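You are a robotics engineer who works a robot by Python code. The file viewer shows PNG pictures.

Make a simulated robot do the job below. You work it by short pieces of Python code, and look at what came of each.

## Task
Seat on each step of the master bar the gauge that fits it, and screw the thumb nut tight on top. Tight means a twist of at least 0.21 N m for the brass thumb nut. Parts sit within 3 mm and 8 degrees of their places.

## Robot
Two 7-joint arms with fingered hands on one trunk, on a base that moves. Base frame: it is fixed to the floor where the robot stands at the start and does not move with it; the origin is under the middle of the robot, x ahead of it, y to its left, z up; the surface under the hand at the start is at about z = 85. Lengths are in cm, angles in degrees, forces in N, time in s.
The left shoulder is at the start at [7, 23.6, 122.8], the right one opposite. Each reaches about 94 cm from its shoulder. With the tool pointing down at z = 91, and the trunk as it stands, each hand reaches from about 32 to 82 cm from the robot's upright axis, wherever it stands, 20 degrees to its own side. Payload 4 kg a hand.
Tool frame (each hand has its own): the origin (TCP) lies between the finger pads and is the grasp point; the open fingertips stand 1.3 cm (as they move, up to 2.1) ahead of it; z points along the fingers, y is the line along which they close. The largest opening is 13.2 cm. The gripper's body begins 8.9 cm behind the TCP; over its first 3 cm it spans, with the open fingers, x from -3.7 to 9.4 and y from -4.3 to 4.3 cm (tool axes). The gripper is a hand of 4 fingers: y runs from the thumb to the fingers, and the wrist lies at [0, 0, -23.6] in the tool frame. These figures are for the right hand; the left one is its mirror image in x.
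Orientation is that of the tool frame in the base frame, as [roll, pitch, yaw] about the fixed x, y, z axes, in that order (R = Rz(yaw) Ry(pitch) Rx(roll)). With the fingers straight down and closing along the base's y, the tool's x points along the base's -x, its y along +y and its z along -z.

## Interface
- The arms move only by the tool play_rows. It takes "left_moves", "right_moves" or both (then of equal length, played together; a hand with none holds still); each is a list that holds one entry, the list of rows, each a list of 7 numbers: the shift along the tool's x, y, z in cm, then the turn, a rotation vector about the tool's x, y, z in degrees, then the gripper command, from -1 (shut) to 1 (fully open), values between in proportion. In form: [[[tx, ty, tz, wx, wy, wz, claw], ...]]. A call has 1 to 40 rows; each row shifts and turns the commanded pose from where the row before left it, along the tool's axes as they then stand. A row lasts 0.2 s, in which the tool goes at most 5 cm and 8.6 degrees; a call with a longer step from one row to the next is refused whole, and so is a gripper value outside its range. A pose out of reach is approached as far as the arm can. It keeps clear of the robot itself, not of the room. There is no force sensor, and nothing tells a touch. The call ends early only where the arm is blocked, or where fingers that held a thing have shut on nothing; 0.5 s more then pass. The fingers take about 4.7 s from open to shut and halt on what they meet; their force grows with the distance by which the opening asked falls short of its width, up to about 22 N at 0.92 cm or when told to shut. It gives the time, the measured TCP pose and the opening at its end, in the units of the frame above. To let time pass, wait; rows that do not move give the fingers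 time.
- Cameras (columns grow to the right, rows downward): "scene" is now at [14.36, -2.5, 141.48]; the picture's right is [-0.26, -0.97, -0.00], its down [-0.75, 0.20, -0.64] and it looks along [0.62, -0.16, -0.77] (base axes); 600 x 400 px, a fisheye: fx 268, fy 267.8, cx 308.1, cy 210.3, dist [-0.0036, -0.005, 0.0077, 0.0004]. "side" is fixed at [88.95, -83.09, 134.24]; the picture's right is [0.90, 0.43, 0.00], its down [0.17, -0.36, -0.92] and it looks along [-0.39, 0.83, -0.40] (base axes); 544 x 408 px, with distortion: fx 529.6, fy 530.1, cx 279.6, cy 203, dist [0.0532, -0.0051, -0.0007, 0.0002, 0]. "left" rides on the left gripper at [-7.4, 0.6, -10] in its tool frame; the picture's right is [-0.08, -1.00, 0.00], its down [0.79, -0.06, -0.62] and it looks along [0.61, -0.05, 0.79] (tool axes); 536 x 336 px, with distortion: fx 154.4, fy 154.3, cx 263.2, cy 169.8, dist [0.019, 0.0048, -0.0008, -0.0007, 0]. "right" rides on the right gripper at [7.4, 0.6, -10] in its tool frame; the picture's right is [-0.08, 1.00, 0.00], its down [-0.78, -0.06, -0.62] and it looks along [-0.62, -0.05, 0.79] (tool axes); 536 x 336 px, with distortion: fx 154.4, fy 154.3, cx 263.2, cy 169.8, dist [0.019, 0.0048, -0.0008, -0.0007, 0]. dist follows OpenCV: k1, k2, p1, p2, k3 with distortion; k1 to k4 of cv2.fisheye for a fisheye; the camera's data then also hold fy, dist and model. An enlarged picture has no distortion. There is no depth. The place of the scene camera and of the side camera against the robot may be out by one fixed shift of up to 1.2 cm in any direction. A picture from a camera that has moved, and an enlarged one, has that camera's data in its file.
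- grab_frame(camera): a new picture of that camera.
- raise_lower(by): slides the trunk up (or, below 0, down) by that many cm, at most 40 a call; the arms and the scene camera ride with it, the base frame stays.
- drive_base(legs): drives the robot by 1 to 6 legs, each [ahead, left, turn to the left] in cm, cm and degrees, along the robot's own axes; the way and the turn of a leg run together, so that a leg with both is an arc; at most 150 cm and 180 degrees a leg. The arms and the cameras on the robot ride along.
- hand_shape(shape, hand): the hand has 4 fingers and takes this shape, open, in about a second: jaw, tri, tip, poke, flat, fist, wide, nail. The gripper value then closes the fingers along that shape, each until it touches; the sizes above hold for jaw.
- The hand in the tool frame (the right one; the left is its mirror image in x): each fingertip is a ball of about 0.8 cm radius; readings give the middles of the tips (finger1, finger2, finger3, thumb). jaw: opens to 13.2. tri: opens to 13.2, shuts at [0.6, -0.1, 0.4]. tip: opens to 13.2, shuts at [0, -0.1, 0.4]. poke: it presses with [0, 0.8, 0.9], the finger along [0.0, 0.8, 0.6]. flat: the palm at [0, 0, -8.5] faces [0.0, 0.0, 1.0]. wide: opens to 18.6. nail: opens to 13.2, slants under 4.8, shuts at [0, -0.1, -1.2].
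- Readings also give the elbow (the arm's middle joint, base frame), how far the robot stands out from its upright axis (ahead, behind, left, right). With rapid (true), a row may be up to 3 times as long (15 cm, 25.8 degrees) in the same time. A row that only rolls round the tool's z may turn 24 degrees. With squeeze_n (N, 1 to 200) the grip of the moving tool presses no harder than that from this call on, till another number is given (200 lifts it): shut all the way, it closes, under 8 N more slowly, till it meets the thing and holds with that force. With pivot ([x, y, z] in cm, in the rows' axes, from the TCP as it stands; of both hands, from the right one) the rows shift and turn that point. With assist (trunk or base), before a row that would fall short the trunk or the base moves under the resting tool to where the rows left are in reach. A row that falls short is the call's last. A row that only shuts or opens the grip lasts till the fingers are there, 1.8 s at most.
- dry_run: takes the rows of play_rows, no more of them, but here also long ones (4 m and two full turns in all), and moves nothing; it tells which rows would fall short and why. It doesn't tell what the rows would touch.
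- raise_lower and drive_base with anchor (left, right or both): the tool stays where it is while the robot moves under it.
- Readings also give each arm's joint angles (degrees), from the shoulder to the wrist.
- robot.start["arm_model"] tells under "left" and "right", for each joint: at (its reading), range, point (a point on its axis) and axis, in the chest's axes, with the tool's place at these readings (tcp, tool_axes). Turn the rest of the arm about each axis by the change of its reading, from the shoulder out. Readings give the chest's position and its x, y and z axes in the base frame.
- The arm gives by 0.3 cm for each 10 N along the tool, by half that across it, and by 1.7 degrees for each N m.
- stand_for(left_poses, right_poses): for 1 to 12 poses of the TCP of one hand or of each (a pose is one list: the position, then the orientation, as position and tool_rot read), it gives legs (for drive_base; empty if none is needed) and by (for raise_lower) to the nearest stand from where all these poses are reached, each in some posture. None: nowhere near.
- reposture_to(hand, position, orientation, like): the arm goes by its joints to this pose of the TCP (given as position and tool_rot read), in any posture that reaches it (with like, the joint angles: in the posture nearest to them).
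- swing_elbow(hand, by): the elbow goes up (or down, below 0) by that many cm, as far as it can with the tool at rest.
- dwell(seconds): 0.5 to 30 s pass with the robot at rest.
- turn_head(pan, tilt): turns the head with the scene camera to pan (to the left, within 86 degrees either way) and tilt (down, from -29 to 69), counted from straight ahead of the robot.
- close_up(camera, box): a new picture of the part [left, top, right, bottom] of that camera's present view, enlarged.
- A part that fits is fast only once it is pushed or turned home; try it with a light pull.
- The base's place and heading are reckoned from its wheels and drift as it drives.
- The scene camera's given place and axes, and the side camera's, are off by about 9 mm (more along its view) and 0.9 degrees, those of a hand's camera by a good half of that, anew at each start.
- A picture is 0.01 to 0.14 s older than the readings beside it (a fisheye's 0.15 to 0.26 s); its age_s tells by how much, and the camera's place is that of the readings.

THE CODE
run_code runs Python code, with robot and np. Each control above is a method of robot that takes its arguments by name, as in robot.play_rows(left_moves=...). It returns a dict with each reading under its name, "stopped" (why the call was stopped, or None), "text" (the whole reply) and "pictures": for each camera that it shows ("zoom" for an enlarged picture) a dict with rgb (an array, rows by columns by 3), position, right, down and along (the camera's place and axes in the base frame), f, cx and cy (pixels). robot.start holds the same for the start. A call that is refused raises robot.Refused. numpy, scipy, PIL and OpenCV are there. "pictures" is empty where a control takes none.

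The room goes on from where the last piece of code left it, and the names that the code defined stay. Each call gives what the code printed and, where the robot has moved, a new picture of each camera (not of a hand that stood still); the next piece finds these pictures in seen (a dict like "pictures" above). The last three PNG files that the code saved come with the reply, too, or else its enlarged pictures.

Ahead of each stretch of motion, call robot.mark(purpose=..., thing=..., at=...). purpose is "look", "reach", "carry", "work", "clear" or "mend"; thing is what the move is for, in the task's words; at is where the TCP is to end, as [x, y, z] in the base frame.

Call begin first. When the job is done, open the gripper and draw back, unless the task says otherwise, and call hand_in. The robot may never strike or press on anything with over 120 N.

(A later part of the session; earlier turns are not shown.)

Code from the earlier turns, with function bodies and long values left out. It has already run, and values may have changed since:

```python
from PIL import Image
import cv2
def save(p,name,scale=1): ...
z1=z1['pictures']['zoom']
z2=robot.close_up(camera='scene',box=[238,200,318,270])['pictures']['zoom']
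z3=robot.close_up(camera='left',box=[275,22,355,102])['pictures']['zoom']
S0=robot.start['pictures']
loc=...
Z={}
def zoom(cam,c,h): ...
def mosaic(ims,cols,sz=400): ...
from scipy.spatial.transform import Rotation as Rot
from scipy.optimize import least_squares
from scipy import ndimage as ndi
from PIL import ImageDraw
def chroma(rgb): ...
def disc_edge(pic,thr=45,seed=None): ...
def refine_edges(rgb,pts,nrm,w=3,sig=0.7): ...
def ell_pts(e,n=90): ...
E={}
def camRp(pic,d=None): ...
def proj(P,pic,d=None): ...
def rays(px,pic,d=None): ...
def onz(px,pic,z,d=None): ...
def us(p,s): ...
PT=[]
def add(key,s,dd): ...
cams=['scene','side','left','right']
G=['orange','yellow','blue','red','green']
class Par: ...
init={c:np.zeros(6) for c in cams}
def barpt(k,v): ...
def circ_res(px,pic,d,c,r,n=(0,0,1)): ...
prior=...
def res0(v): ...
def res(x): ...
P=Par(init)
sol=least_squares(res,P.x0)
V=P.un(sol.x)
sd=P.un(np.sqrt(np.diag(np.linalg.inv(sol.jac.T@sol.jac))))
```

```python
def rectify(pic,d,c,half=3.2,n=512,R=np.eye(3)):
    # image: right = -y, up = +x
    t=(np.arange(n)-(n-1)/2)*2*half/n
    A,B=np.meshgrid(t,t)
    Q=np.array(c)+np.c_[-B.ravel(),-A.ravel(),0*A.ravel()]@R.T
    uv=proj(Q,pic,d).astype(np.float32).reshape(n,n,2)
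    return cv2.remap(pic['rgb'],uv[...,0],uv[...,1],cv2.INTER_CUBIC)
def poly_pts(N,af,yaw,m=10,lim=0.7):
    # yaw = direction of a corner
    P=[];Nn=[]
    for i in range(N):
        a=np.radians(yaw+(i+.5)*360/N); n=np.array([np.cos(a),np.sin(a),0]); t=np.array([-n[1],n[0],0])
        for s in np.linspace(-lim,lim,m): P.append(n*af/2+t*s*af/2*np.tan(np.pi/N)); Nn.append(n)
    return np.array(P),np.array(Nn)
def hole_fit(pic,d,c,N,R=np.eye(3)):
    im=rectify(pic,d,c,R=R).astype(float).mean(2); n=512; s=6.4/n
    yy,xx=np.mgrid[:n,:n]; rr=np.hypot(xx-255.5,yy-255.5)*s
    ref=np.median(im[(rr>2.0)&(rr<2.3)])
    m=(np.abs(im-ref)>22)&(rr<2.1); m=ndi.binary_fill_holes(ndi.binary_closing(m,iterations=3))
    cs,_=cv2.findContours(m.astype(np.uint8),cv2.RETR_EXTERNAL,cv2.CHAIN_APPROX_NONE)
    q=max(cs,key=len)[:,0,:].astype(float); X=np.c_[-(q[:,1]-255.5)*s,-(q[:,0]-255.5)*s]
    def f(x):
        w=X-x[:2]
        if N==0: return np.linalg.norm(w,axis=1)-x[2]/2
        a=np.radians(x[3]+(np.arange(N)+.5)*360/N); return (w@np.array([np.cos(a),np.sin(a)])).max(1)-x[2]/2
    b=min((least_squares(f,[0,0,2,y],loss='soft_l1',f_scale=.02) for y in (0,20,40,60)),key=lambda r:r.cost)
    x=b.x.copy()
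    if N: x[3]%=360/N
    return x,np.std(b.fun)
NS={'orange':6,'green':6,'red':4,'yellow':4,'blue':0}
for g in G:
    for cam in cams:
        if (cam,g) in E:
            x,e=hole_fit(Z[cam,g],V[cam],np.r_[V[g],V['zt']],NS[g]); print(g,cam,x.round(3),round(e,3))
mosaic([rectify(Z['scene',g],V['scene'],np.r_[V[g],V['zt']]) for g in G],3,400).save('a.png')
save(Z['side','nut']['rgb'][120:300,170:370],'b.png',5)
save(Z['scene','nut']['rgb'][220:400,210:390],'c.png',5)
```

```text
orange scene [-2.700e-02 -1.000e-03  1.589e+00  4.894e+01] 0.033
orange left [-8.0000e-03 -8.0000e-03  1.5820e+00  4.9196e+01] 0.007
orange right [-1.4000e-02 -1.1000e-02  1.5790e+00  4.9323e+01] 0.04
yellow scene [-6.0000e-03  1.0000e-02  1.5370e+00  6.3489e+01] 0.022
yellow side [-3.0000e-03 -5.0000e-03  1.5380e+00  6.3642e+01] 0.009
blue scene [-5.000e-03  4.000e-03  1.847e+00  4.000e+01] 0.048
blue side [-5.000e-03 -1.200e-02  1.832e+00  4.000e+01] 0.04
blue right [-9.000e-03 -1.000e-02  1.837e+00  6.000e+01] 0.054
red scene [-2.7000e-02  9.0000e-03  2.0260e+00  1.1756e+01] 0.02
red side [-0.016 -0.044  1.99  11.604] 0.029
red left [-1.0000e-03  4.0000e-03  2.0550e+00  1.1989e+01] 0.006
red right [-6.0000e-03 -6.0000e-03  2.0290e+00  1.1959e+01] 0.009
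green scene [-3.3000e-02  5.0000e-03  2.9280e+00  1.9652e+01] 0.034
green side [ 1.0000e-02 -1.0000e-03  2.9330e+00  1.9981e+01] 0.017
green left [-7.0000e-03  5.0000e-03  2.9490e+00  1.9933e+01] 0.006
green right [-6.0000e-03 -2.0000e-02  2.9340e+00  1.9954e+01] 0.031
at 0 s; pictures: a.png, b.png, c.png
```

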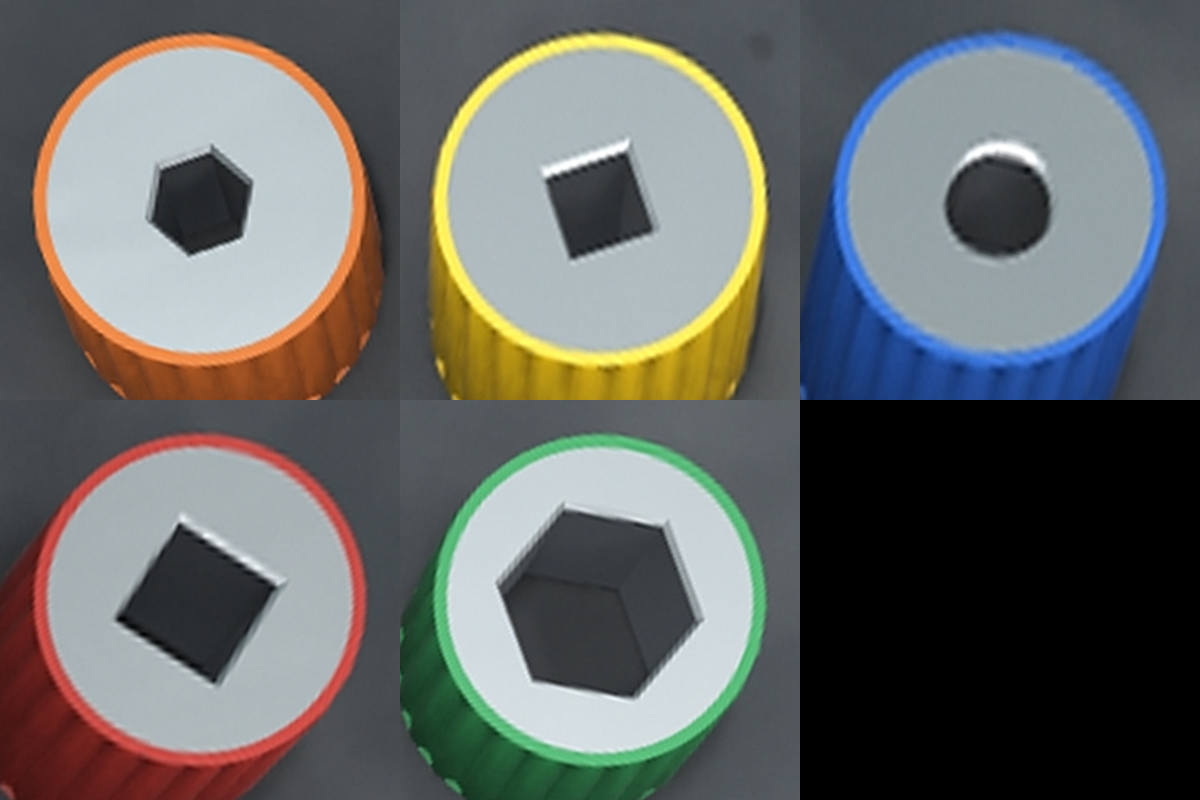

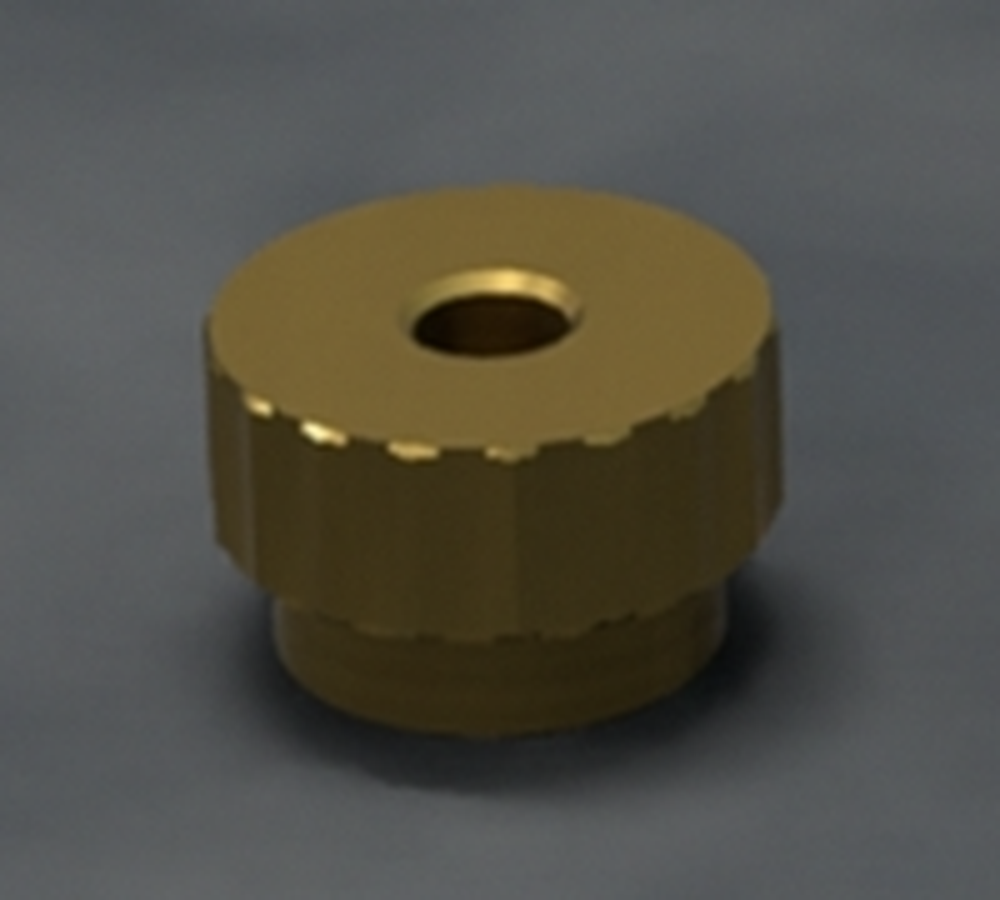

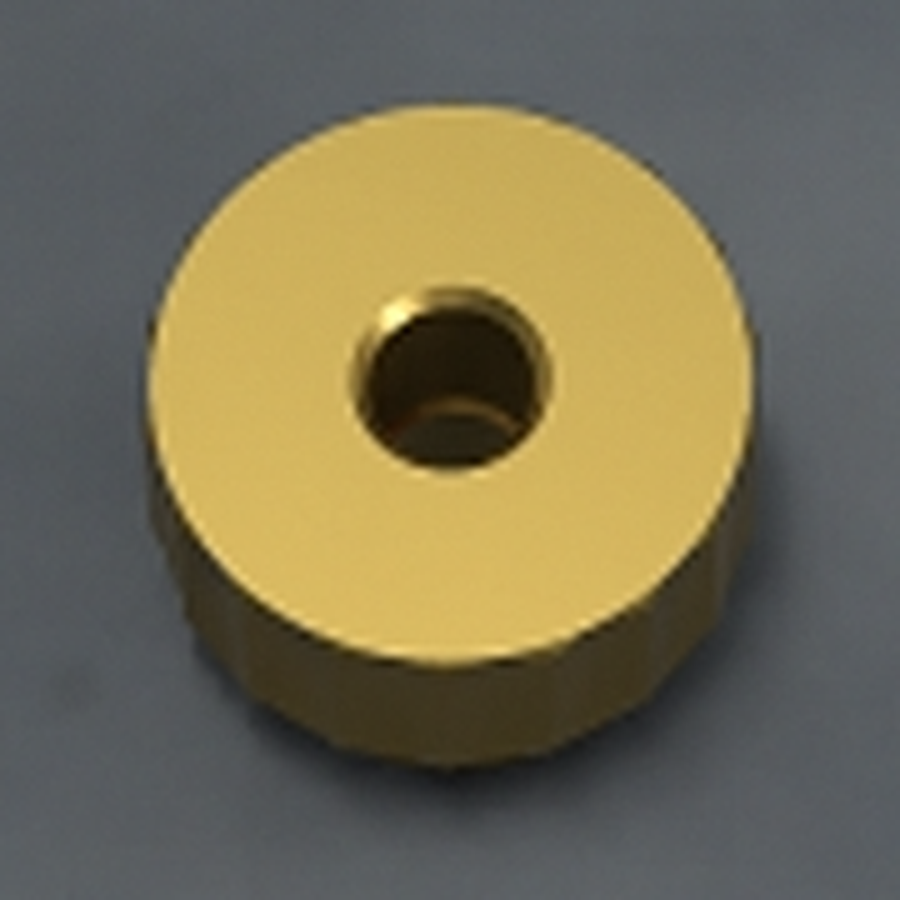

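```python
np.set_printoptions(suppress=True,precision=3,linewidth=160)
# nut top circle
def circle3(c,r,n=72,R=np.eye(3)):
    t=np.linspace(0,2*np.pi,n,endpoint=False); w=np.c_[np.cos(t),np.sin(t),0*t]@R.T; return np.array(c)+r*w,w
def edge_obs(pic,d,Pts,Nn,w=3,sig=0.7):
    a=proj(Pts,pic,d); 
    T=np.cross([0,0,1],Nn); t=proj(Pts+0.01*T,pic,d)-a; t/=np.linalg.norm(t,axis=1)[:,None]; nn=np.c_[t[:,1],-t[:,0]]
    q,g,ok=refine_edges(pic['rgb'],a,nn,w=w,sig=sig); return q,g,ok,nn
def tri(obs):
    A=np.zeros((3,3));b=np.zeros(3)
    for px,pic,d in obs:
        p,v=rays(px,pic,d); M=np.eye(3)-np.outer(v[0],v[0]); A+=M;b+=M@p
    X=np.linalg.solve(A,b); return X,[np.round(proj(X,pic,d)[0]-px,1) for px,pic,d in obs]
nut,e=tri([(us((492,313),5)+[170,120],Z['side','nut'],V['side']),(us((451,378),5)+[210,220],Z['scene','nut'],V['scene']),(np.array([271.,167]),Z['right','nut'],V['right']),(np.array([268.,165]),Z['left','nut'],V['left'])])
print('nut',nut,e)
print('r',np.linalg.norm(onz(us([(148,378),(755,378)],5)+[210,220],Z['scene','nut'],nut[2],V['scene'])-nut,axis=1))
def draw(pic,d,curves,s=3,crop=None,col=(255,0,255)):
    im=Image.fromarray(pic['rgb']); im=im.resize((int(im.width*s),int(im.height*s)),Image.BICUBIC); D=ImageDraw.Draw(im)
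    for C in curves:
        uv=(proj(C,pic,d)+.5)*s-.5
        for u in uv: D.ellipse([u[0]-.8,u[1]-.8,u[0]+.8,u[1]+.8],fill=col)
    if crop: im=im.crop([int(c*s) for c in crop])
    return im
zt=V['zt']
draw(Z['side','nut'],V['side'],[circle3(nut,1.5)[0],circle3(nut-[0,0,1.2],1.5)[0],circle3([*nut[:2],zt-2],1.2)[0]],5,[170,120,370,300]).save('a.png')
draw(Z['side','red'],V['side'],[circle3([*V['red'],zt],2.65)[0],circle3([*V['red'],zt-2],2.7)[0]],3,[100,50,450,380]).save('b.png')
ft=[robot.close_up(camera='side',box=b)['pictures']['zoom'] for b in ([70,130,130,190],[140,100,210,160],[265,15,335,75])]
ft+=[robot.close_up(camera='scene',box=b)['pictures']['zoom'] for b in ([380,130,430,180],[205,105,255,155],[105,130,155,180])]
mosaic([f['rgb'] for f in ft],3,500).save('c.png')
pose=lambda xy,z,psi=0:[float(xy[0]),float(xy[1]),z,180,0,180+psi]
for nm,ps in {'all':[pose(V['green'],87),pose(V['red'],87),pose(V['blue'],87),pose(V['bar'],90),pose(V['bar'],100),pose(nut,87)],'noblue':[pose(V['green'],87),pose(V['red'],87),pose(V['bar'],90),pose(V['bar'],100),pose(nut,87)],'blue':[pose(V['blue'],87)]}.items():
    print(nm,robot.stand_for(right_poses=ps)['text'])
```

```text
nut [41.748 -6.497 87.199] [array([-0.6, -0.1]), array([ 0.4, -0.7]), array([ 0.3, -0.4]), array([-0.4, -0.4])]
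r [1.571 1.559]
all legs: [[22.5, -7.5, 0.0]]
by: 10.0
noblue legs: []
by: -10.0
blue legs: [[22.5, -7.5, 0.0]]
by: -10.0
at 0 s; pictures: scene, side, a.png, b.png, c.png
```

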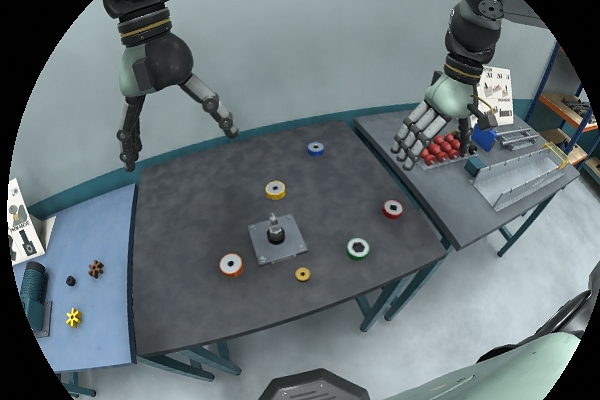

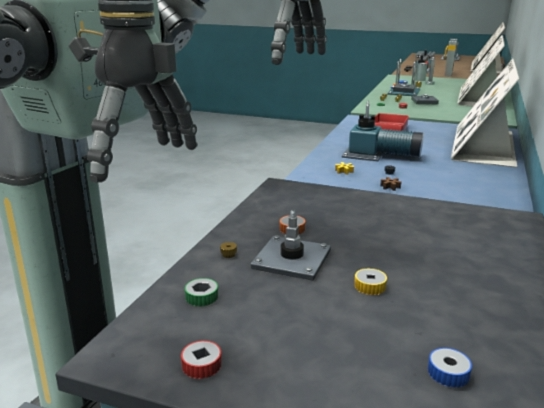

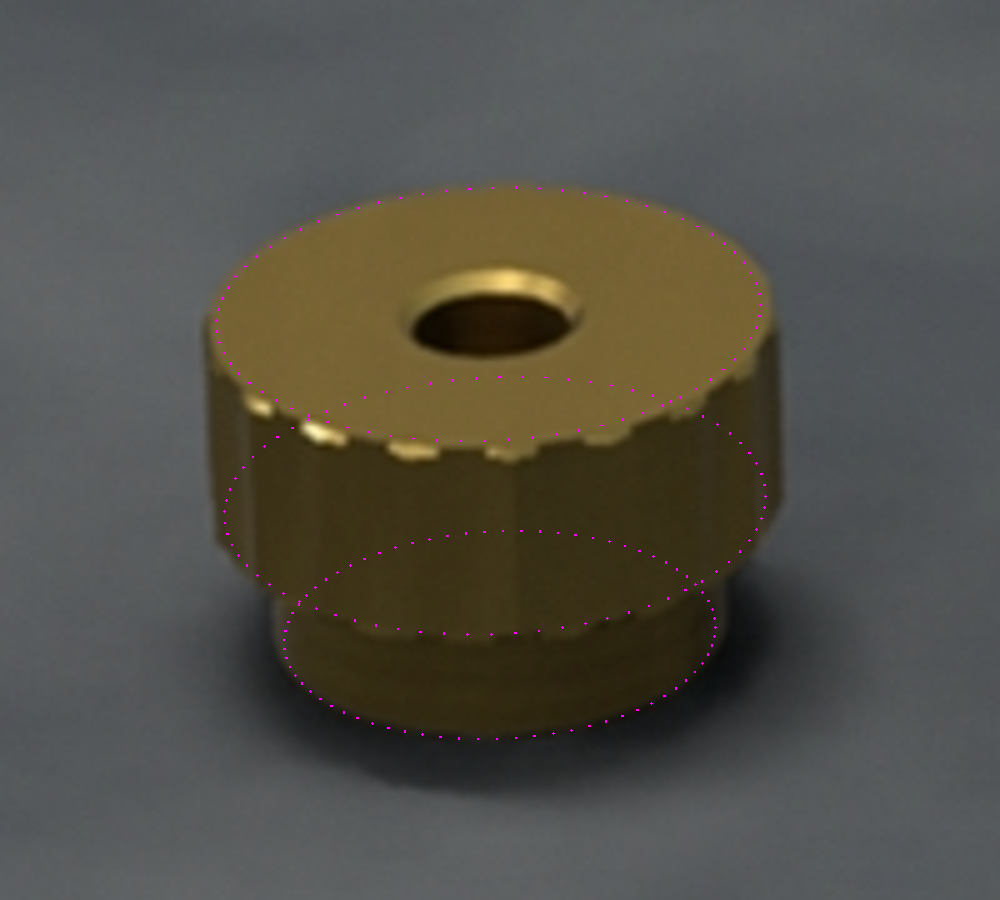

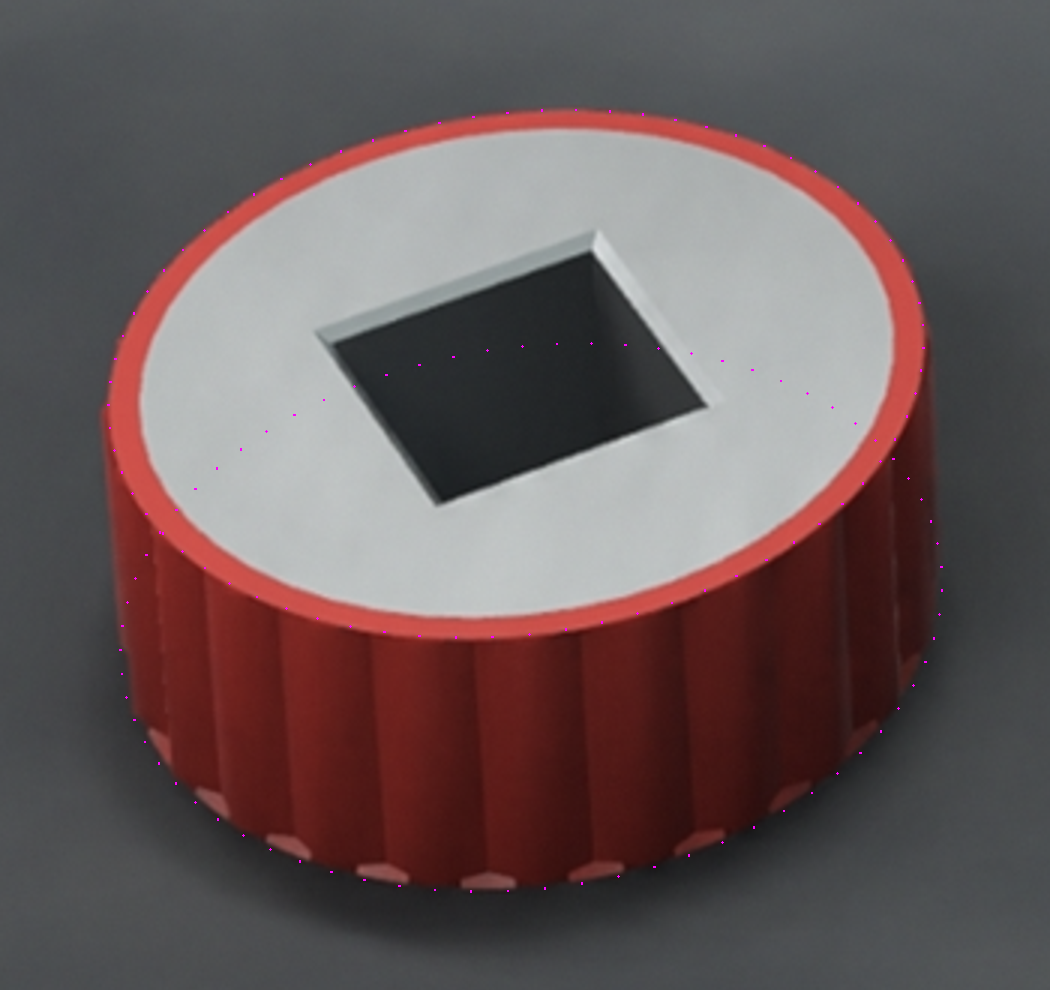

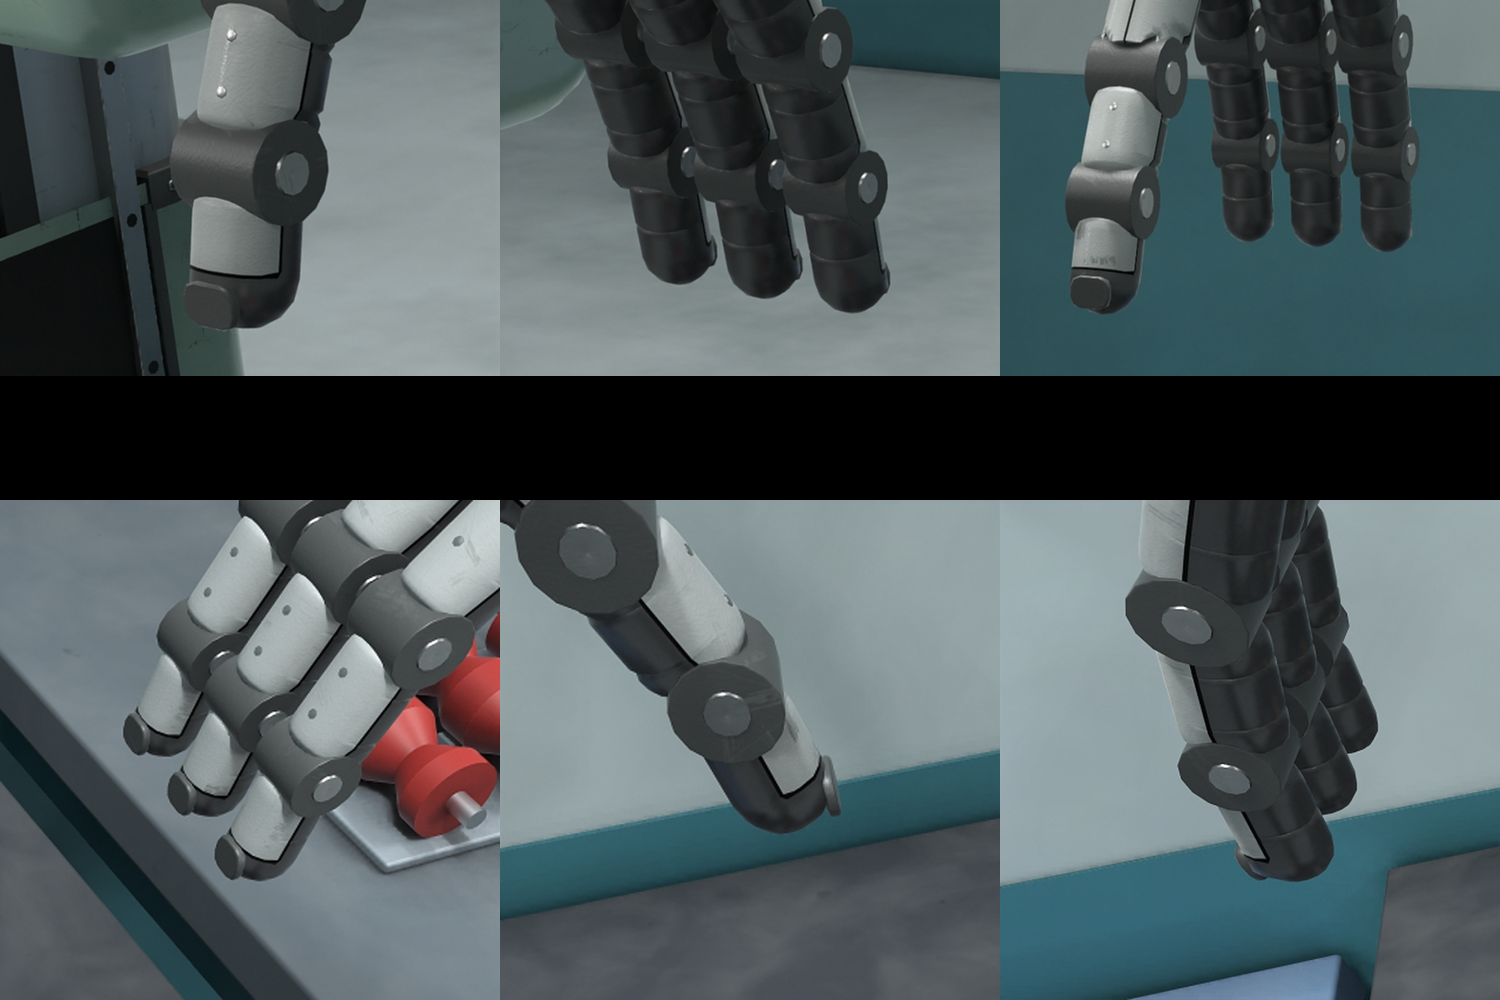

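```python
def TR(r,h): return np.array(r[h+'_position'],float),Rot.from_euler('xyz',r[h+'_tool_rot'],degrees=True).as_matrix()
def tips(r,h):
    p,R=TR(r,h); return p+np.array(r[h+'_fingertips'])@R.T
def ballsil(c,rad,pic,d,n=48):
    R,p=camRp(pic,d); v=c-p; v/=np.linalg.norm(v); a=np.cross(v,[0,0,1]); a/=np.linalg.norm(a); b=np.cross(v,a)
    t=np.linspace(0,2*np.pi,n,endpoint=False); return c+rad*(np.cos(t)[:,None]*a+np.sin(t)[:,None]*b)
st=robot.start
s1=500/544; s2=500/600
FT=[(0,'side','right',3,us((245,277),s1)),(1,'side','right',0,us((175,248),s1)),(1,'side','right',1,us((262,261),s1)),(1,'side','right',2,us((349,275),s1)),
(2,'side','left',3,us((105,283),s1)),(2,'side','left',2,us((248,217),s1)),(2,'side','left',1,us((316,222),s1)),(2,'side','left',0,us((386,227),s1)),
(3,'scene','right',2,us((163,229),s2)),(3,'scene','right',1,us((208,289),s2)),(3,'scene','right',0,us((257,352),s2)),(4,'scene','left',3,us((278,286),s2)),(5,'scene','left',2,us((287,342),s2))]
for i,c,h,k,px in FT: print(i,c,h,k,proj(tips(st,h)[k],ft[i],V[c])[0]-px)
def res(x):
    v=P.un(x); o=res0(v)
    for i,c,h,k,px in FT: o.append((proj(tips(st,h)[k]+v['o'+h],ft[i],v[c])[0]-px)/3)
    for h in('left','right'): o.append(v['o'+h]/0.15)
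    for c in cams: o.append(v[c]/prior[c])
    return np.concatenate(o)
P=Par({**V,'oleft':np.zeros(3),'oright':np.zeros(3)}); sol=least_squares(res,P.x0); V1=P.un(sol.x)
sd=P.un(np.sqrt(np.diag(np.linalg.inv(sol.jac.T@sol.jac))))
for k in V1: print(k,np.round(V1[k],3),np.round(sd[k],3))
for i,c,h,k,px in FT: print(i,c,h,k,proj(tips(st,h)[k]+V1['o'+h],ft[i],V1[c])[0]-px)
ims=[]
for i,(c,h) in enumerate([('side','right'),('side','right'),('side','left'),('scene','right'),('scene','left'),('scene','left')]):
    ims.append(np.array(draw(ft[i],V1[c],[ballsil(t+V1['o'+h],r_,ft[i],V1[c]) for t,r_ in zip(tips(st,h),(.8,.8,.8,1))],1)))
mosaic(ims,3,544).save('a.png')
```

```text
0 side right 3 [-29.03  11.34]
1 side right 0 [-17.003  10.127]
1 side right 1 [-22.386   8.35 ]
1 side right 2 [-18.252   9.675]
2 side left 3 [-17.155   9.962]
2 side left 2 [-10.668   8.669]
2 side left 1 [-9.416  5.776]
2 side left 0 [-11.932   7.788]
3 scene right 2 [28.476 -3.412]
3 scene right 1 [33.395 -3.477]
3 scene right 0 [29.106 -0.995]
4 scene left 3 [54.414  6.717]
5 scene left 2 [48.294  8.782]
scene [-1.354 -0.441  1.67   0.183 -0.3   -0.555] [0.123 0.104 0.136 0.028 0.087 0.095]
side [-0.136  0.103 -0.118  0.056 -0.126 -0.497] [0.213 0.117 0.237 0.028 0.115 0.052]
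left [ 0.539 -0.301  0.129  0.206 -0.398 -0.256] [0.116 0.118 0.114 0.086 0.089 0.1  ]
right [-0.823 -0.228 -0.795  0.006  0.041 -0.018] [0.118 0.111 0.107 0.044 0.086 0.099]
orange [47.92   8.615] [0.106 0.11 ]
yellow [69.181 -5.721] [0.116 0.111]
blue [ 84.85  -21.863] [0.149 0.126]
red [ 54.313 -35.298] [0.116 0.115]
green [ 45.098 -21.36 ] [0.101 0.101]
zt 87.041 0.128
r 2.458 0.007
bar [53.23  -3.181] [0.101 0.1  ]
yaw 6.448 0.262
ztip 95.25 0.116
zb 86.817 0.128
rb 6.795 0.019
zhb 88.052 0.126
zht 89.845 0.123
zsb 89.999 0.123
zst 91.835 0.12
rh 1.56 0.007
rs 1.267 0.007
yawb 6.001 0.133
yaws 6.558 0.33
oleft [0.053 0.223 0.091] [0.107 0.108 0.099]
oright [-0.026  0.072 -0.062] [0.105 0.106 0.1  ]
0 side right 3 [ 0.209 -1.41 ]
1 side right 0 [2.881 1.634]
1 side right 1 [-3.012 -0.391]
1 side right 2 [0.493 0.647]
2 side left 3 [-1.136 -0.288]
2 side left 2 [2.118 0.11 ]
2 side left 1 [ 3.002 -2.896]
2 side left 0 [ 0.1   -1.017]
3 scene right 2 [-0.606 -1.076]
3 scene right 1 [ 3.416 -1.054]
3 scene right 0 [-1.75   1.524]
4 scene left 3 [ 3.1   -0.215]
5 scene left 2 [-0.241  3.708]
at 0 s; pictures: a.png
```

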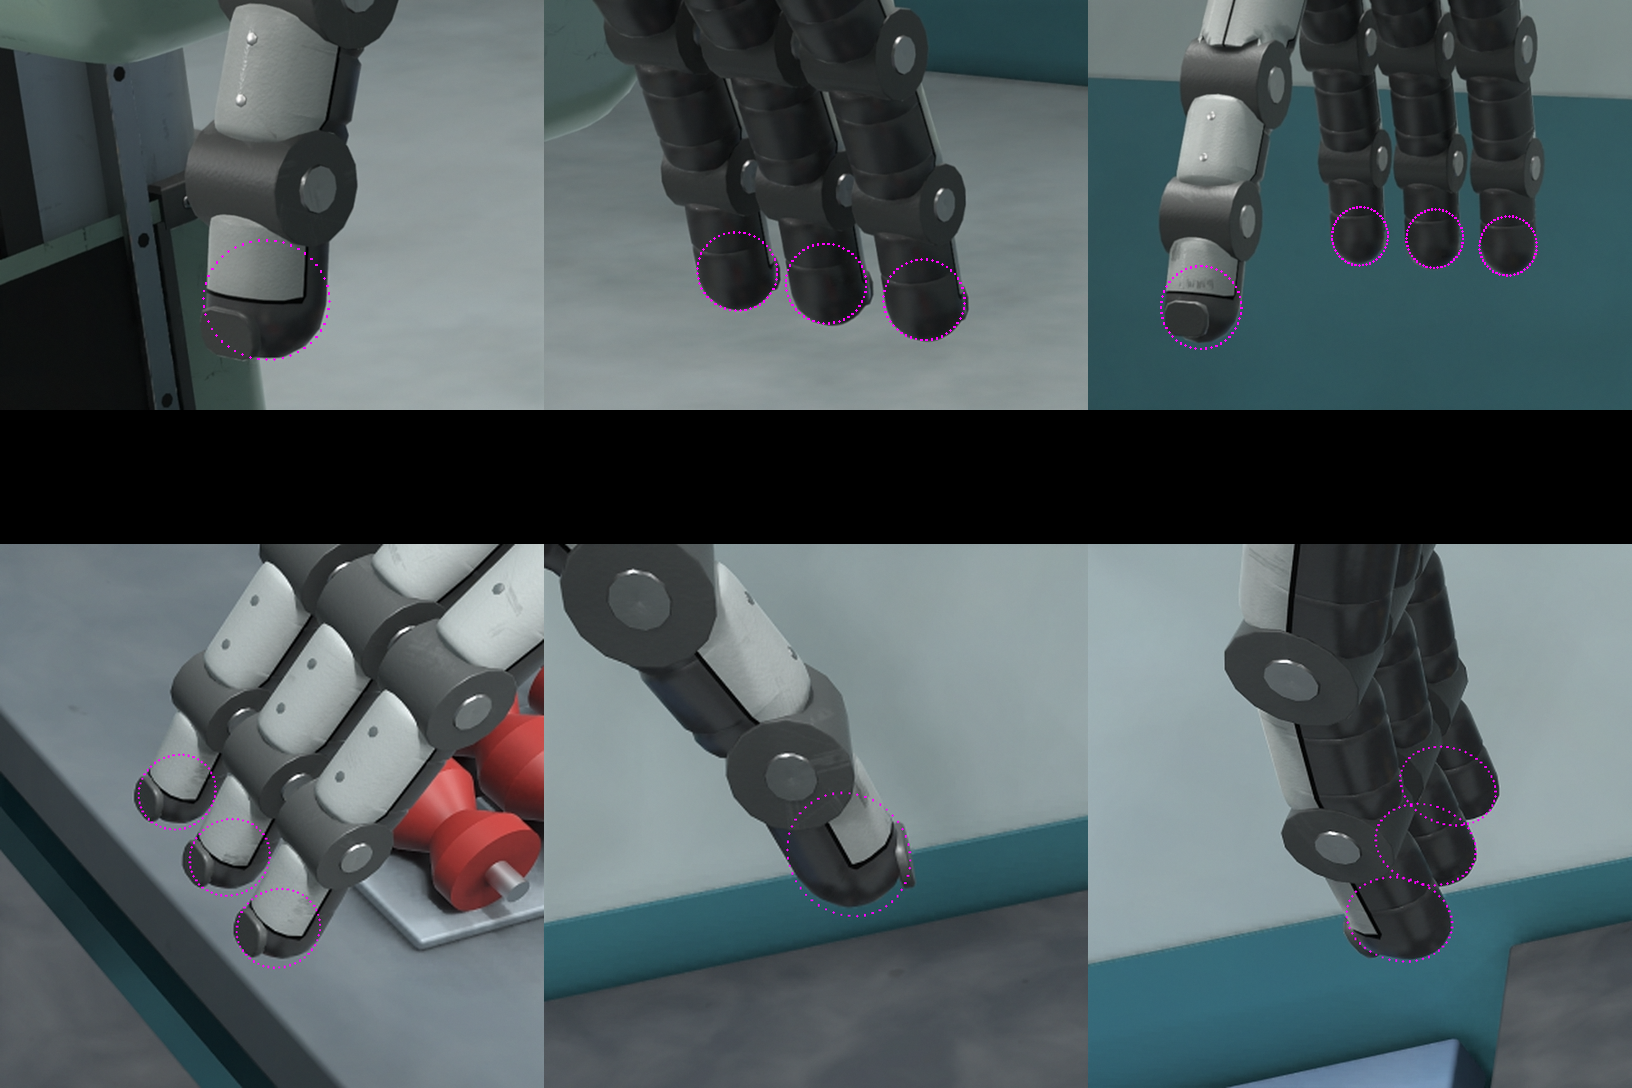

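```python
V=V1
nut,e=tri([(us((492,313),5)+[170,120],Z['side','nut'],V['side']),(us((451,378),5)+[210,220],Z['scene','nut'],V['scene']),(np.array([271.,167]),Z['right','nut'],V['right']),(np.array([268.,165]),Z['left','nut'],V['left'])]); print(nut)
AM=st['arm_model']
def fk(h,q):
    m=AM[h]; R=np.eye(3); t=np.zeros(3); pts=[]
    for i in range(7):
        a=np.array(m['axis'][i]); a/=np.linalg.norm(a); p=np.array(m['point'][i]); pts.append(R@p+t)
        Ri=Rot.from_rotvec(a*np.radians(q[i]-m['at'][i])).as_matrix(); t=R@(p-Ri@p)+t; R=R@Ri
    return R@np.array(m['tcp'])+t,R@np.array(m['tool_axes']).T,np.array(pts)
def Rdown(psi,tilt=(0,0)): return Rot.from_rotvec(np.radians([tilt[0],tilt[1],0])).as_matrix()@Rot.from_euler('xyz',[180,0,180+psi],degrees=True).as_matrix()
def rel(p0,R0,p1,R1,g): return [*map(float,R0.T@(np.array(p1)-p0)),*map(float,Rot.from_matrix(R0.T@R1).as_rotvec(degrees=True)),float(g)]
def dry(h,wps,r=None):
    p,R=TR(r or last,h); rows=[]
    for q,Rq in wps: rows.append(rel(p,R,q,Rq,1)); p,R=np.array(q,float),Rq
    return robot.dry_run(**{h+'_moves':[rows]})['text']
last=st
xy=lambda k,z:np.r_[V[k],z]
print(dry('right',[(xy('green',93),Rdown(0)),(xy('green',86.7),Rdown(0)),(xy('green',99),Rdown(0)),(xy('bar',99),Rdown(-14)),(xy('bar',89.7),Rdown(-14)),(xy('bar',99),Rdown(-14)),(xy('red',93),Rdown(-30)),(xy('red',86.7),Rdown(-30)),(xy('bar',99),Rdown(10)),(xy('blue',93),Rdown(0)),(xy('blue',86.7),Rdown(0))]))
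print(dry('left',[([50,30,118],Rdown(0))]))
def ik(h,p,R,q0,chest,w=0.01):
    rg=np.array(AM[h]['range'])
    def f(q):
        a,b,_=fk(h,q); return np.r_[a+chest-p,Rot.from_matrix(b.T@R).as_rotvec(degrees=True)*.5,w*(q-q0)*.1]
    s=least_squares(f,np.clip(q0,rg[:,0]+2.1,rg[:,1]-2.1),bounds=(rg[:,0]+2,rg[:,1]-2)); return s.x,np.linalg.norm(s.fun[:6])
q0=np.array(st['right_joint angles'])
for dx in (0,8,10,12,15,18):
  for dz in (0,-10):
    ch=np.array([.39+dx,-.11,122.7+dz]); print(dx,dz)
    for n,p in (('green',xy('green',86.7)),('bar',xy('bar',92)),('blue',xy('blue',86.7)),('nut',nut)):
        q,e=ik('right',p,Rdown(0),q0,ch); print('  ',n,q.round(0),round(e,2))
```

```text
[41.694 -7.017 87.063]
right hand would fall short: row 4, 5, 6, 7, 9, 10, 11 (row 4: joint 1, 2 at its end (1 is at the shoulder); short by 12.4 cm and 9.0 degrees; no clear posture reaches the last pose from here; it does with the base 20.0 cm ahead and 0.0 to the left; with assist the robot looks for a place from which the rows are in reach)
right fingertips at the last pose, as now bent (base frame): [[82.4, -14.5, 86.3], [84.7, -14.5, 86.3], [87.0, -14.5, 86.3], [84.7, -29.4, 86.4]]
every row is in reach
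left fingertips at the last pose, as now bent (base frame): [[52.1, 37.5, 117.5], [49.8, 37.5, 117.5], [47.5, 37.5, 117.5], [49.8, 22.5, 117.7]]
0 0
   green [-62. 145.  42. 119. -53.   6.  77.] 0.0
   bar [-64. 145.  60. 115. -54.  10.  80.] 10.88
   blue [-64. 145.  39.  81. -35.  18.  53.] 20.26
   nut [-64. 145.  53. 129. -51.   3.  89.] 7.46
0 -10
   green [-46. 145.  42. 123. -55.  19.  79.] 0.0
   bar [-64. 145.  75. 112. -68.  17.  80.] 9.24
   blue [-64. 145.  50.  76. -47.  20.  48.] 17.79
   nut [-64. 145.  72. 128. -68.  14.  93.] 4.7
8 0
   green [-57. 145.  36. 135. -48.  -1.  86.] 0.0
   bar [-64. 145.  62. 125. -56.   9.  89.] 8.94
   blue [-64. 145.  40.  85. -39.  18.  54.] 14.94
   nut [-64. 145.  54. 140. -52.  -1.  98.] 7.05
8 -10
   green [-36. 145.  35. 139. -48.  16.  89.] 0.0
   bar [-64. 145.  79. 123. -71.  18.  90.] 7.23
   blue [-64. 145.  52.  80. -54.  21.  48.] 12.5
   nut [-64. 145.  76. 141. -68.  14. 106.] 4.21
10 0
   green [-56. 145.  35. 138. -48.  -3.  88.] 0.0
   bar [-64. 145.  63. 127. -57.   8.  91.] 8.62
   blue [-64. 145.  40.  86. -40.  18.  55.] 13.67
   nut [-64. 145.  54. 142. -52.  -2. 100.] 7.14
10 -10
   green [-64. 129.  72. 142. -79.  12.  89.] 0.08
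   bar [-64. 145.  80. 125. -72.  19.  93.] 6.88
   blue [-64. 145.  53.  81. -56.  21.  49.] 11.23
   nut [-64. 145.  77. 142. -68.  15. 108.] 4.35
12 0
   green [-56. 145.  34. 142. -47.  -6.  90.] 0.0
   bar [-64. 145.  64. 130. -57.   8.  94.] 8.36
   blue [-64. 145.  41.  88. -42.  18.  55.] 12.43
   nut [-64. 145.  54. 142. -51.  -1.  99.] 7.46
12 -10
   green [-64. 129.  72. 142. -79.  14.  90.] 1.62
   bar [-64. 145.  81. 128. -72.  19.  96.] 6.59
   blue [-64. 145.  54.  82. -58.  21.  49.] 9.98
   nut [-64. 145.  77. 142. -67.  17. 108.] 4.93
15 0
   green [-64. 139.  44. 142. -57.  -6.  91.] 1.87
   bar [-64. 145.  65. 134. -57.   7.  97.] 8.1
   blue [-64. 145.  41.  90. -43.  17.  56.] 10.62
   nut [-64. 145.  53. 142. -50.   2.  99.] 8.46
15 -10
   green [-64. 130.  71. 142. -79.  17.  90.] 3.92
   bar [-64. 145.  83. 132. -72.  20. 101.] 6.29
   blue [-64. 145.  55.  84. -61.  21.  50.] 8.16
   nut [-64. 145.  77. 142. -66.  19. 109.] 6.43
18 0
   green [-64. 142.  41. 142. -54.  -5.  92.] 3.99
   bar [-64. 145.  65. 138. -58.   6. 101.] 8.0
   blue [-64. 145.  41.  92. -45.  17.  57.] 8.88
   nut [-64. 145.  52. 142. -48.   3.  99.] 9.92
18 -10
   green [-64. 131.  71. 142. -78.  19.  91.] 6.21
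   bar [-64. 145.  85. 137. -72.  20. 106.] 6.14
   blue [-64. 145.  56.  86. -64.  20.  51.] 6.39
   nut [-64. 145.  77. 142. -65.  22. 109.] 8.31
at 0 s; pictures: scene, side
```

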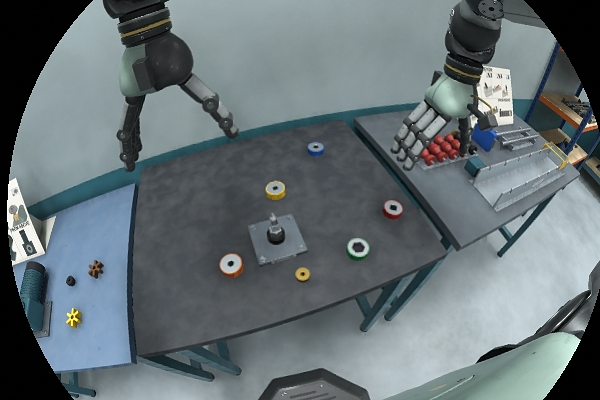

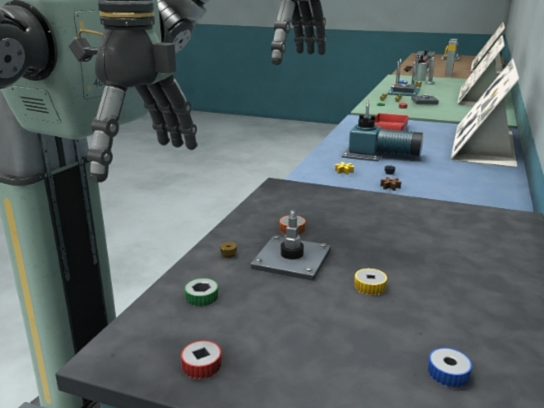

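```python
def undist(px,pic):
    K=np.array([[pic['f'],0,pic['cx']],[0,pic['fy'],pic['cy']],[0,0,1]]); px=np.array(px,float).reshape(-1,1,2)
    u=cv2.fisheye.undistortPoints(px,K,np.array(pic['dist'])) if pic['model']=='fisheye' else cv2.undistortPoints(px,K,np.array(pic['dist']))
    return u[:,0]*pic['f']+[pic['cx'],pic['cy']]
def projfull(Pw,pic,d=None):
    R,p=camRp(pic,d); q=((np.atleast_2d(Pw)-p)@R).reshape(-1,1,3)
    K=np.array([[pic['f'],0,pic['cx']],[0,pic['fy'],pic['cy']],[0,0,1]]); z=np.zeros(3)
    return (cv2.fisheye.projectPoints(q,z,z,K,np.array(pic['dist'])) if pic['model']=='fisheye' else cv2.projectPoints(q,z,z,K,np.array(pic['dist'])))[0][:,0]
print('table',onz(undist([(138,354),(447,252),(343,120),(142,168)],S0['scene']),S0['scene'],85,V['scene']))
print('left table',onz(undist([(134,362),(134,184),(48,371)],S0['scene']),S0['scene'],85,V['scene']))
print('right table',onz(undist([(457,248),(578,177),(355,120)],S0['scene']),S0['scene'],85,V['scene']))
print('feet',onz(undist([(236,372),(209,378),(363,329),(387,318)],S0['scene']),S0['scene'],0,V['scene']))
for z in (15,25,30): print('base',onz(undist([(272,378),(322,368),(368,390),(260,398)],S0['scene']),S0['scene'],z,V['scene']).round(0).tolist())
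a=robot.close_up(camera='scene',box=[150,250,450,400])['pictures']['zoom']; save(a,'a.png',1.5)
b=robot.close_up(camera='left',box=[170,110,370,300])['pictures']['zoom']; save(b,'b.png',2)
# reach maps: max-min joint margin in the present branch
def bestq(h,p,R,q0):
    rg=np.array(AM[h]['range'])
    from scipy.optimize import minimize
    def con(x):
        a,b,_=fk(h,np.r_[x[:6],0]); return np.r_[a-p,b[:2,2]*30]
    s=minimize(lambda x:-x[6]+1e-4*np.sum((x[:6]-q0[:6])**2),np.r_[q0[:6],0],method='SLSQP',constraints=[{'type':'eq','fun':con},{'type':'ineq','fun':lambda x:np.r_[x[:6]-rg[:6,0]-x[6],rg[:6,1]-x[:6]-x[6]]}],options={'maxiter':60,'ftol':1e-3})
    return (s.x[6] if np.linalg.norm(con(s.x))<.1 else -99),s.x[:6]
import time; t0=time.time()
for z in (86.7-122.7,86.7-112.7,100-112.7):
    print('z rel',z)
    for y in (0,-10,-20,-30,-40,-50):
        print(y,[int(bestq('right',np.array([x,y,z]),None,q0)[0]) for x in (20,30,40,50,60,66)])
print(time.time()-t0)
```

```text
table [[ 29.498  34.172  85.   ]
 [ 38.003 -44.816  85.   ]
 [102.684 -38.084  85.   ]
 [ 95.458  41.46   85.   ]]
left table [[27.618 35.384 85.   ]
 [87.211 43.02  85.   ]
 [24.469 66.215 85.   ]]
right table [[  38.131  -48.561   85.   ]
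 [  48.302 -152.806   85.   ]
 [ 101.806  -42.936   85.   ]]
feet [[ 35.11   30.852   0.   ]
 [ 33.623  45.844   0.   ]
 [ 42.646 -38.644   0.   ]
 [ 44.385 -53.522   0.   ]]
base [[28.0, 12.0, 15.0], [27.0, -11.0, 15.0], [11.0, -28.0, 15.0], [19.0, 19.0, 15.0]]
base [[27.0, 11.0, 25.0], [26.0, -10.0, 25.0], [11.0, -26.0, 25.0], [19.0, 17.0, 25.0]]
base [[26.0, 10.0, 30.0], [26.0, -10.0, 30.0], [11.0, -25.0, 30.0], [19.0, 17.0, 30.0]]
z rel -36.0
0 [-96, -24, -21, -22, -31, -45]
-10 [-83, -10, -8, -10, -17, -27]
-20 [-75, -1, 3, -1, -8, -15]
-30 [-17, 0, 14, 6, -2, -9]
-40 [-833, 7, 23, 12, 1, -6]
-50 [-1387, -65, 31, 15, 1, -7]
z rel -26.0
0 [-96, -23, -19, -22, -31, -45]
-10 [-77, -4, -3, -7, -16, -27]
-20 [-23, -7, 10, 3, -5, -14]
-30 [-25, -6, 13, 13, 2, -6]
-40 [-11, 2, 19, 18, 6, -3]
-50 [5, 16, 24, 20, 7, -5]
z rel -12.700000000000003
0 [-19, -18, -19, -23, -36, -48]
-10 [-10, 0, -2, -8, -20, -35]
-20 [-18, -3, 9, 2, -8, -24]
-30 [-18, -1, 14, 8, -1, -14]
-40 [-6, 6, 15, 10, 1, -14]
-50 [6, 13, 14, 11, 0, -12]
3.7417049407958984
at 0 s; pictures: a.png, b.png
```

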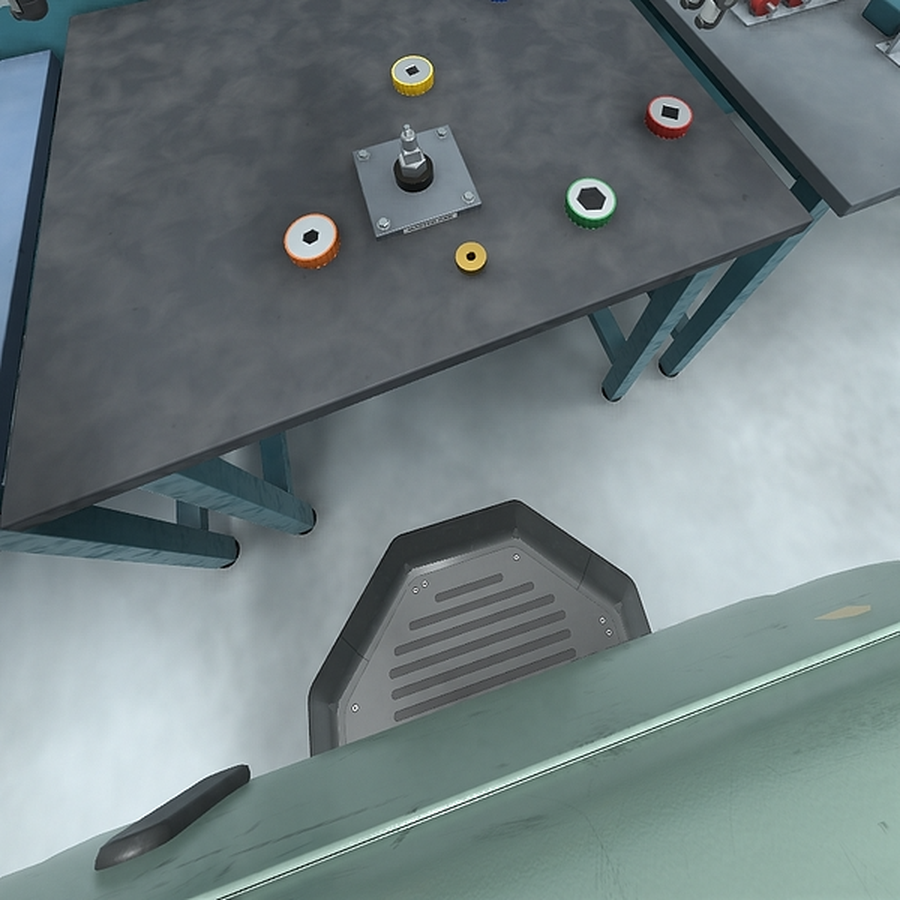

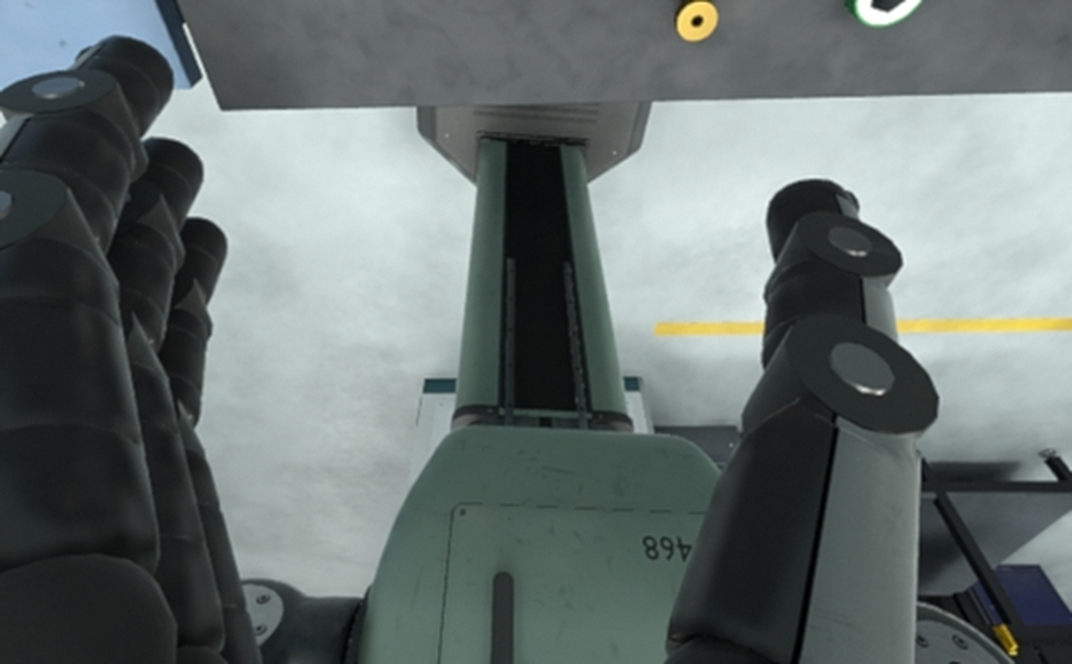

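```python
ql=np.array(st['left_joint angles'])
rng=np.random.default_rng(0)
def allsol(h,p,n=25):
    rg=np.array(AM[h]['range']); out=[]
    for i in range(n):
        m,q=bestq(h,p,None,rng.uniform(rg[:,0],rg[:,1]))
        if m>-8 and not any(np.abs(q-o[1]).max()<15 for o in out): out.append((m,q))
    return sorted(out,key=lambda o:-o[0])
for h,ch in (('right',[0,0,122.7]),('right',[0,0,112.7]),('right',[22.5,-7.5,132.7]),('right',[20,0,122.7]),('left',[0,0,122.7])):
    print(h,ch)
    for n,p in (('green',xy('green',86.7)),('bar',xy('bar',90)),('barhi',xy('bar',99)),('blue',xy('blue',86.7)),('nut',nut)):
        for m,q in allsol(h,p-np.array(ch),14): print('   ',n,round(m),q.round(0),'elbow',(fk(h,np.r_[q,0])[2][3]+ch).round(0))
```

```text
right [0, 0, 122.7]
    green 3 [-63. 144.  44. 118. -54.   6.] elbow [ 34. -42. 134.]
    barhi 24 [ 122.    8. -123.   93.  -60.   30.] elbow [ 37. -26. 140.]
    barhi -2 [ 28. -12. -20.  33.   0. 117.] elbow [ 25. -15.  94.]
right [0, 0, 112.7]
    green 5 [  5.   1.  -4.  65.  -3. 110.] elbow [ 13. -24.  78.]
    bar 1 [ 26. -11. -21.  38.  -0. 114.] elbow [ 24. -16.  84.]
    nut 23 [ 123.   20. -117.  121.  -61.   19.] elbow [ 36. -33. 130.]
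right [22.5, -7.5, 132.7]
    green 3 [ 100.    8. -144.  141.  -44.  -30.] elbow [ 64. -34. 136.]
    green 2 [ 168.  145.  128.  141.   34. -109.] elbow [ 25. -49. 103.]
    bar -6 [  -1.   -4.  -46.  119.   -7. -121.] elbow [ 31. -27.  98.]
    blue 24 [  89.   13. -123.   62.  -60.   14.] elbow [ 64. -36. 131.]
right [20, 0, 122.7]
    bar -7 [  2.  -2. -37.  55.  -0. 122.] elbow [ 30. -21.  88.]
    barhi 10 [ 150.    1. -132.  134.  -24.   24.] elbow [ 46. -22. 152.]
    blue 0 [  39.   -0.   -3.   76.    4. -115.] elbow [ 51. -23.  98.]
    blue -3 [ 84. -26.  87.  55.  87.  -4.] elbow [ 59. -11. 120.]
    nut -4 [ 138.  -18. -136.  148.  -17.  -10.] elbow [ 50. -10. 145.]
left [0, 0, 122.7]
    bar 22 [ 108.   -1. -120.   83.  -62.   22.] elbow [ 40.  20. 132.]
    nut 20 [ 104.   -3. -113.  100.  -64.   10.] elbow [ 40.  19. 130.]
at 0 s; pictures: none, as the robot has not moved
```

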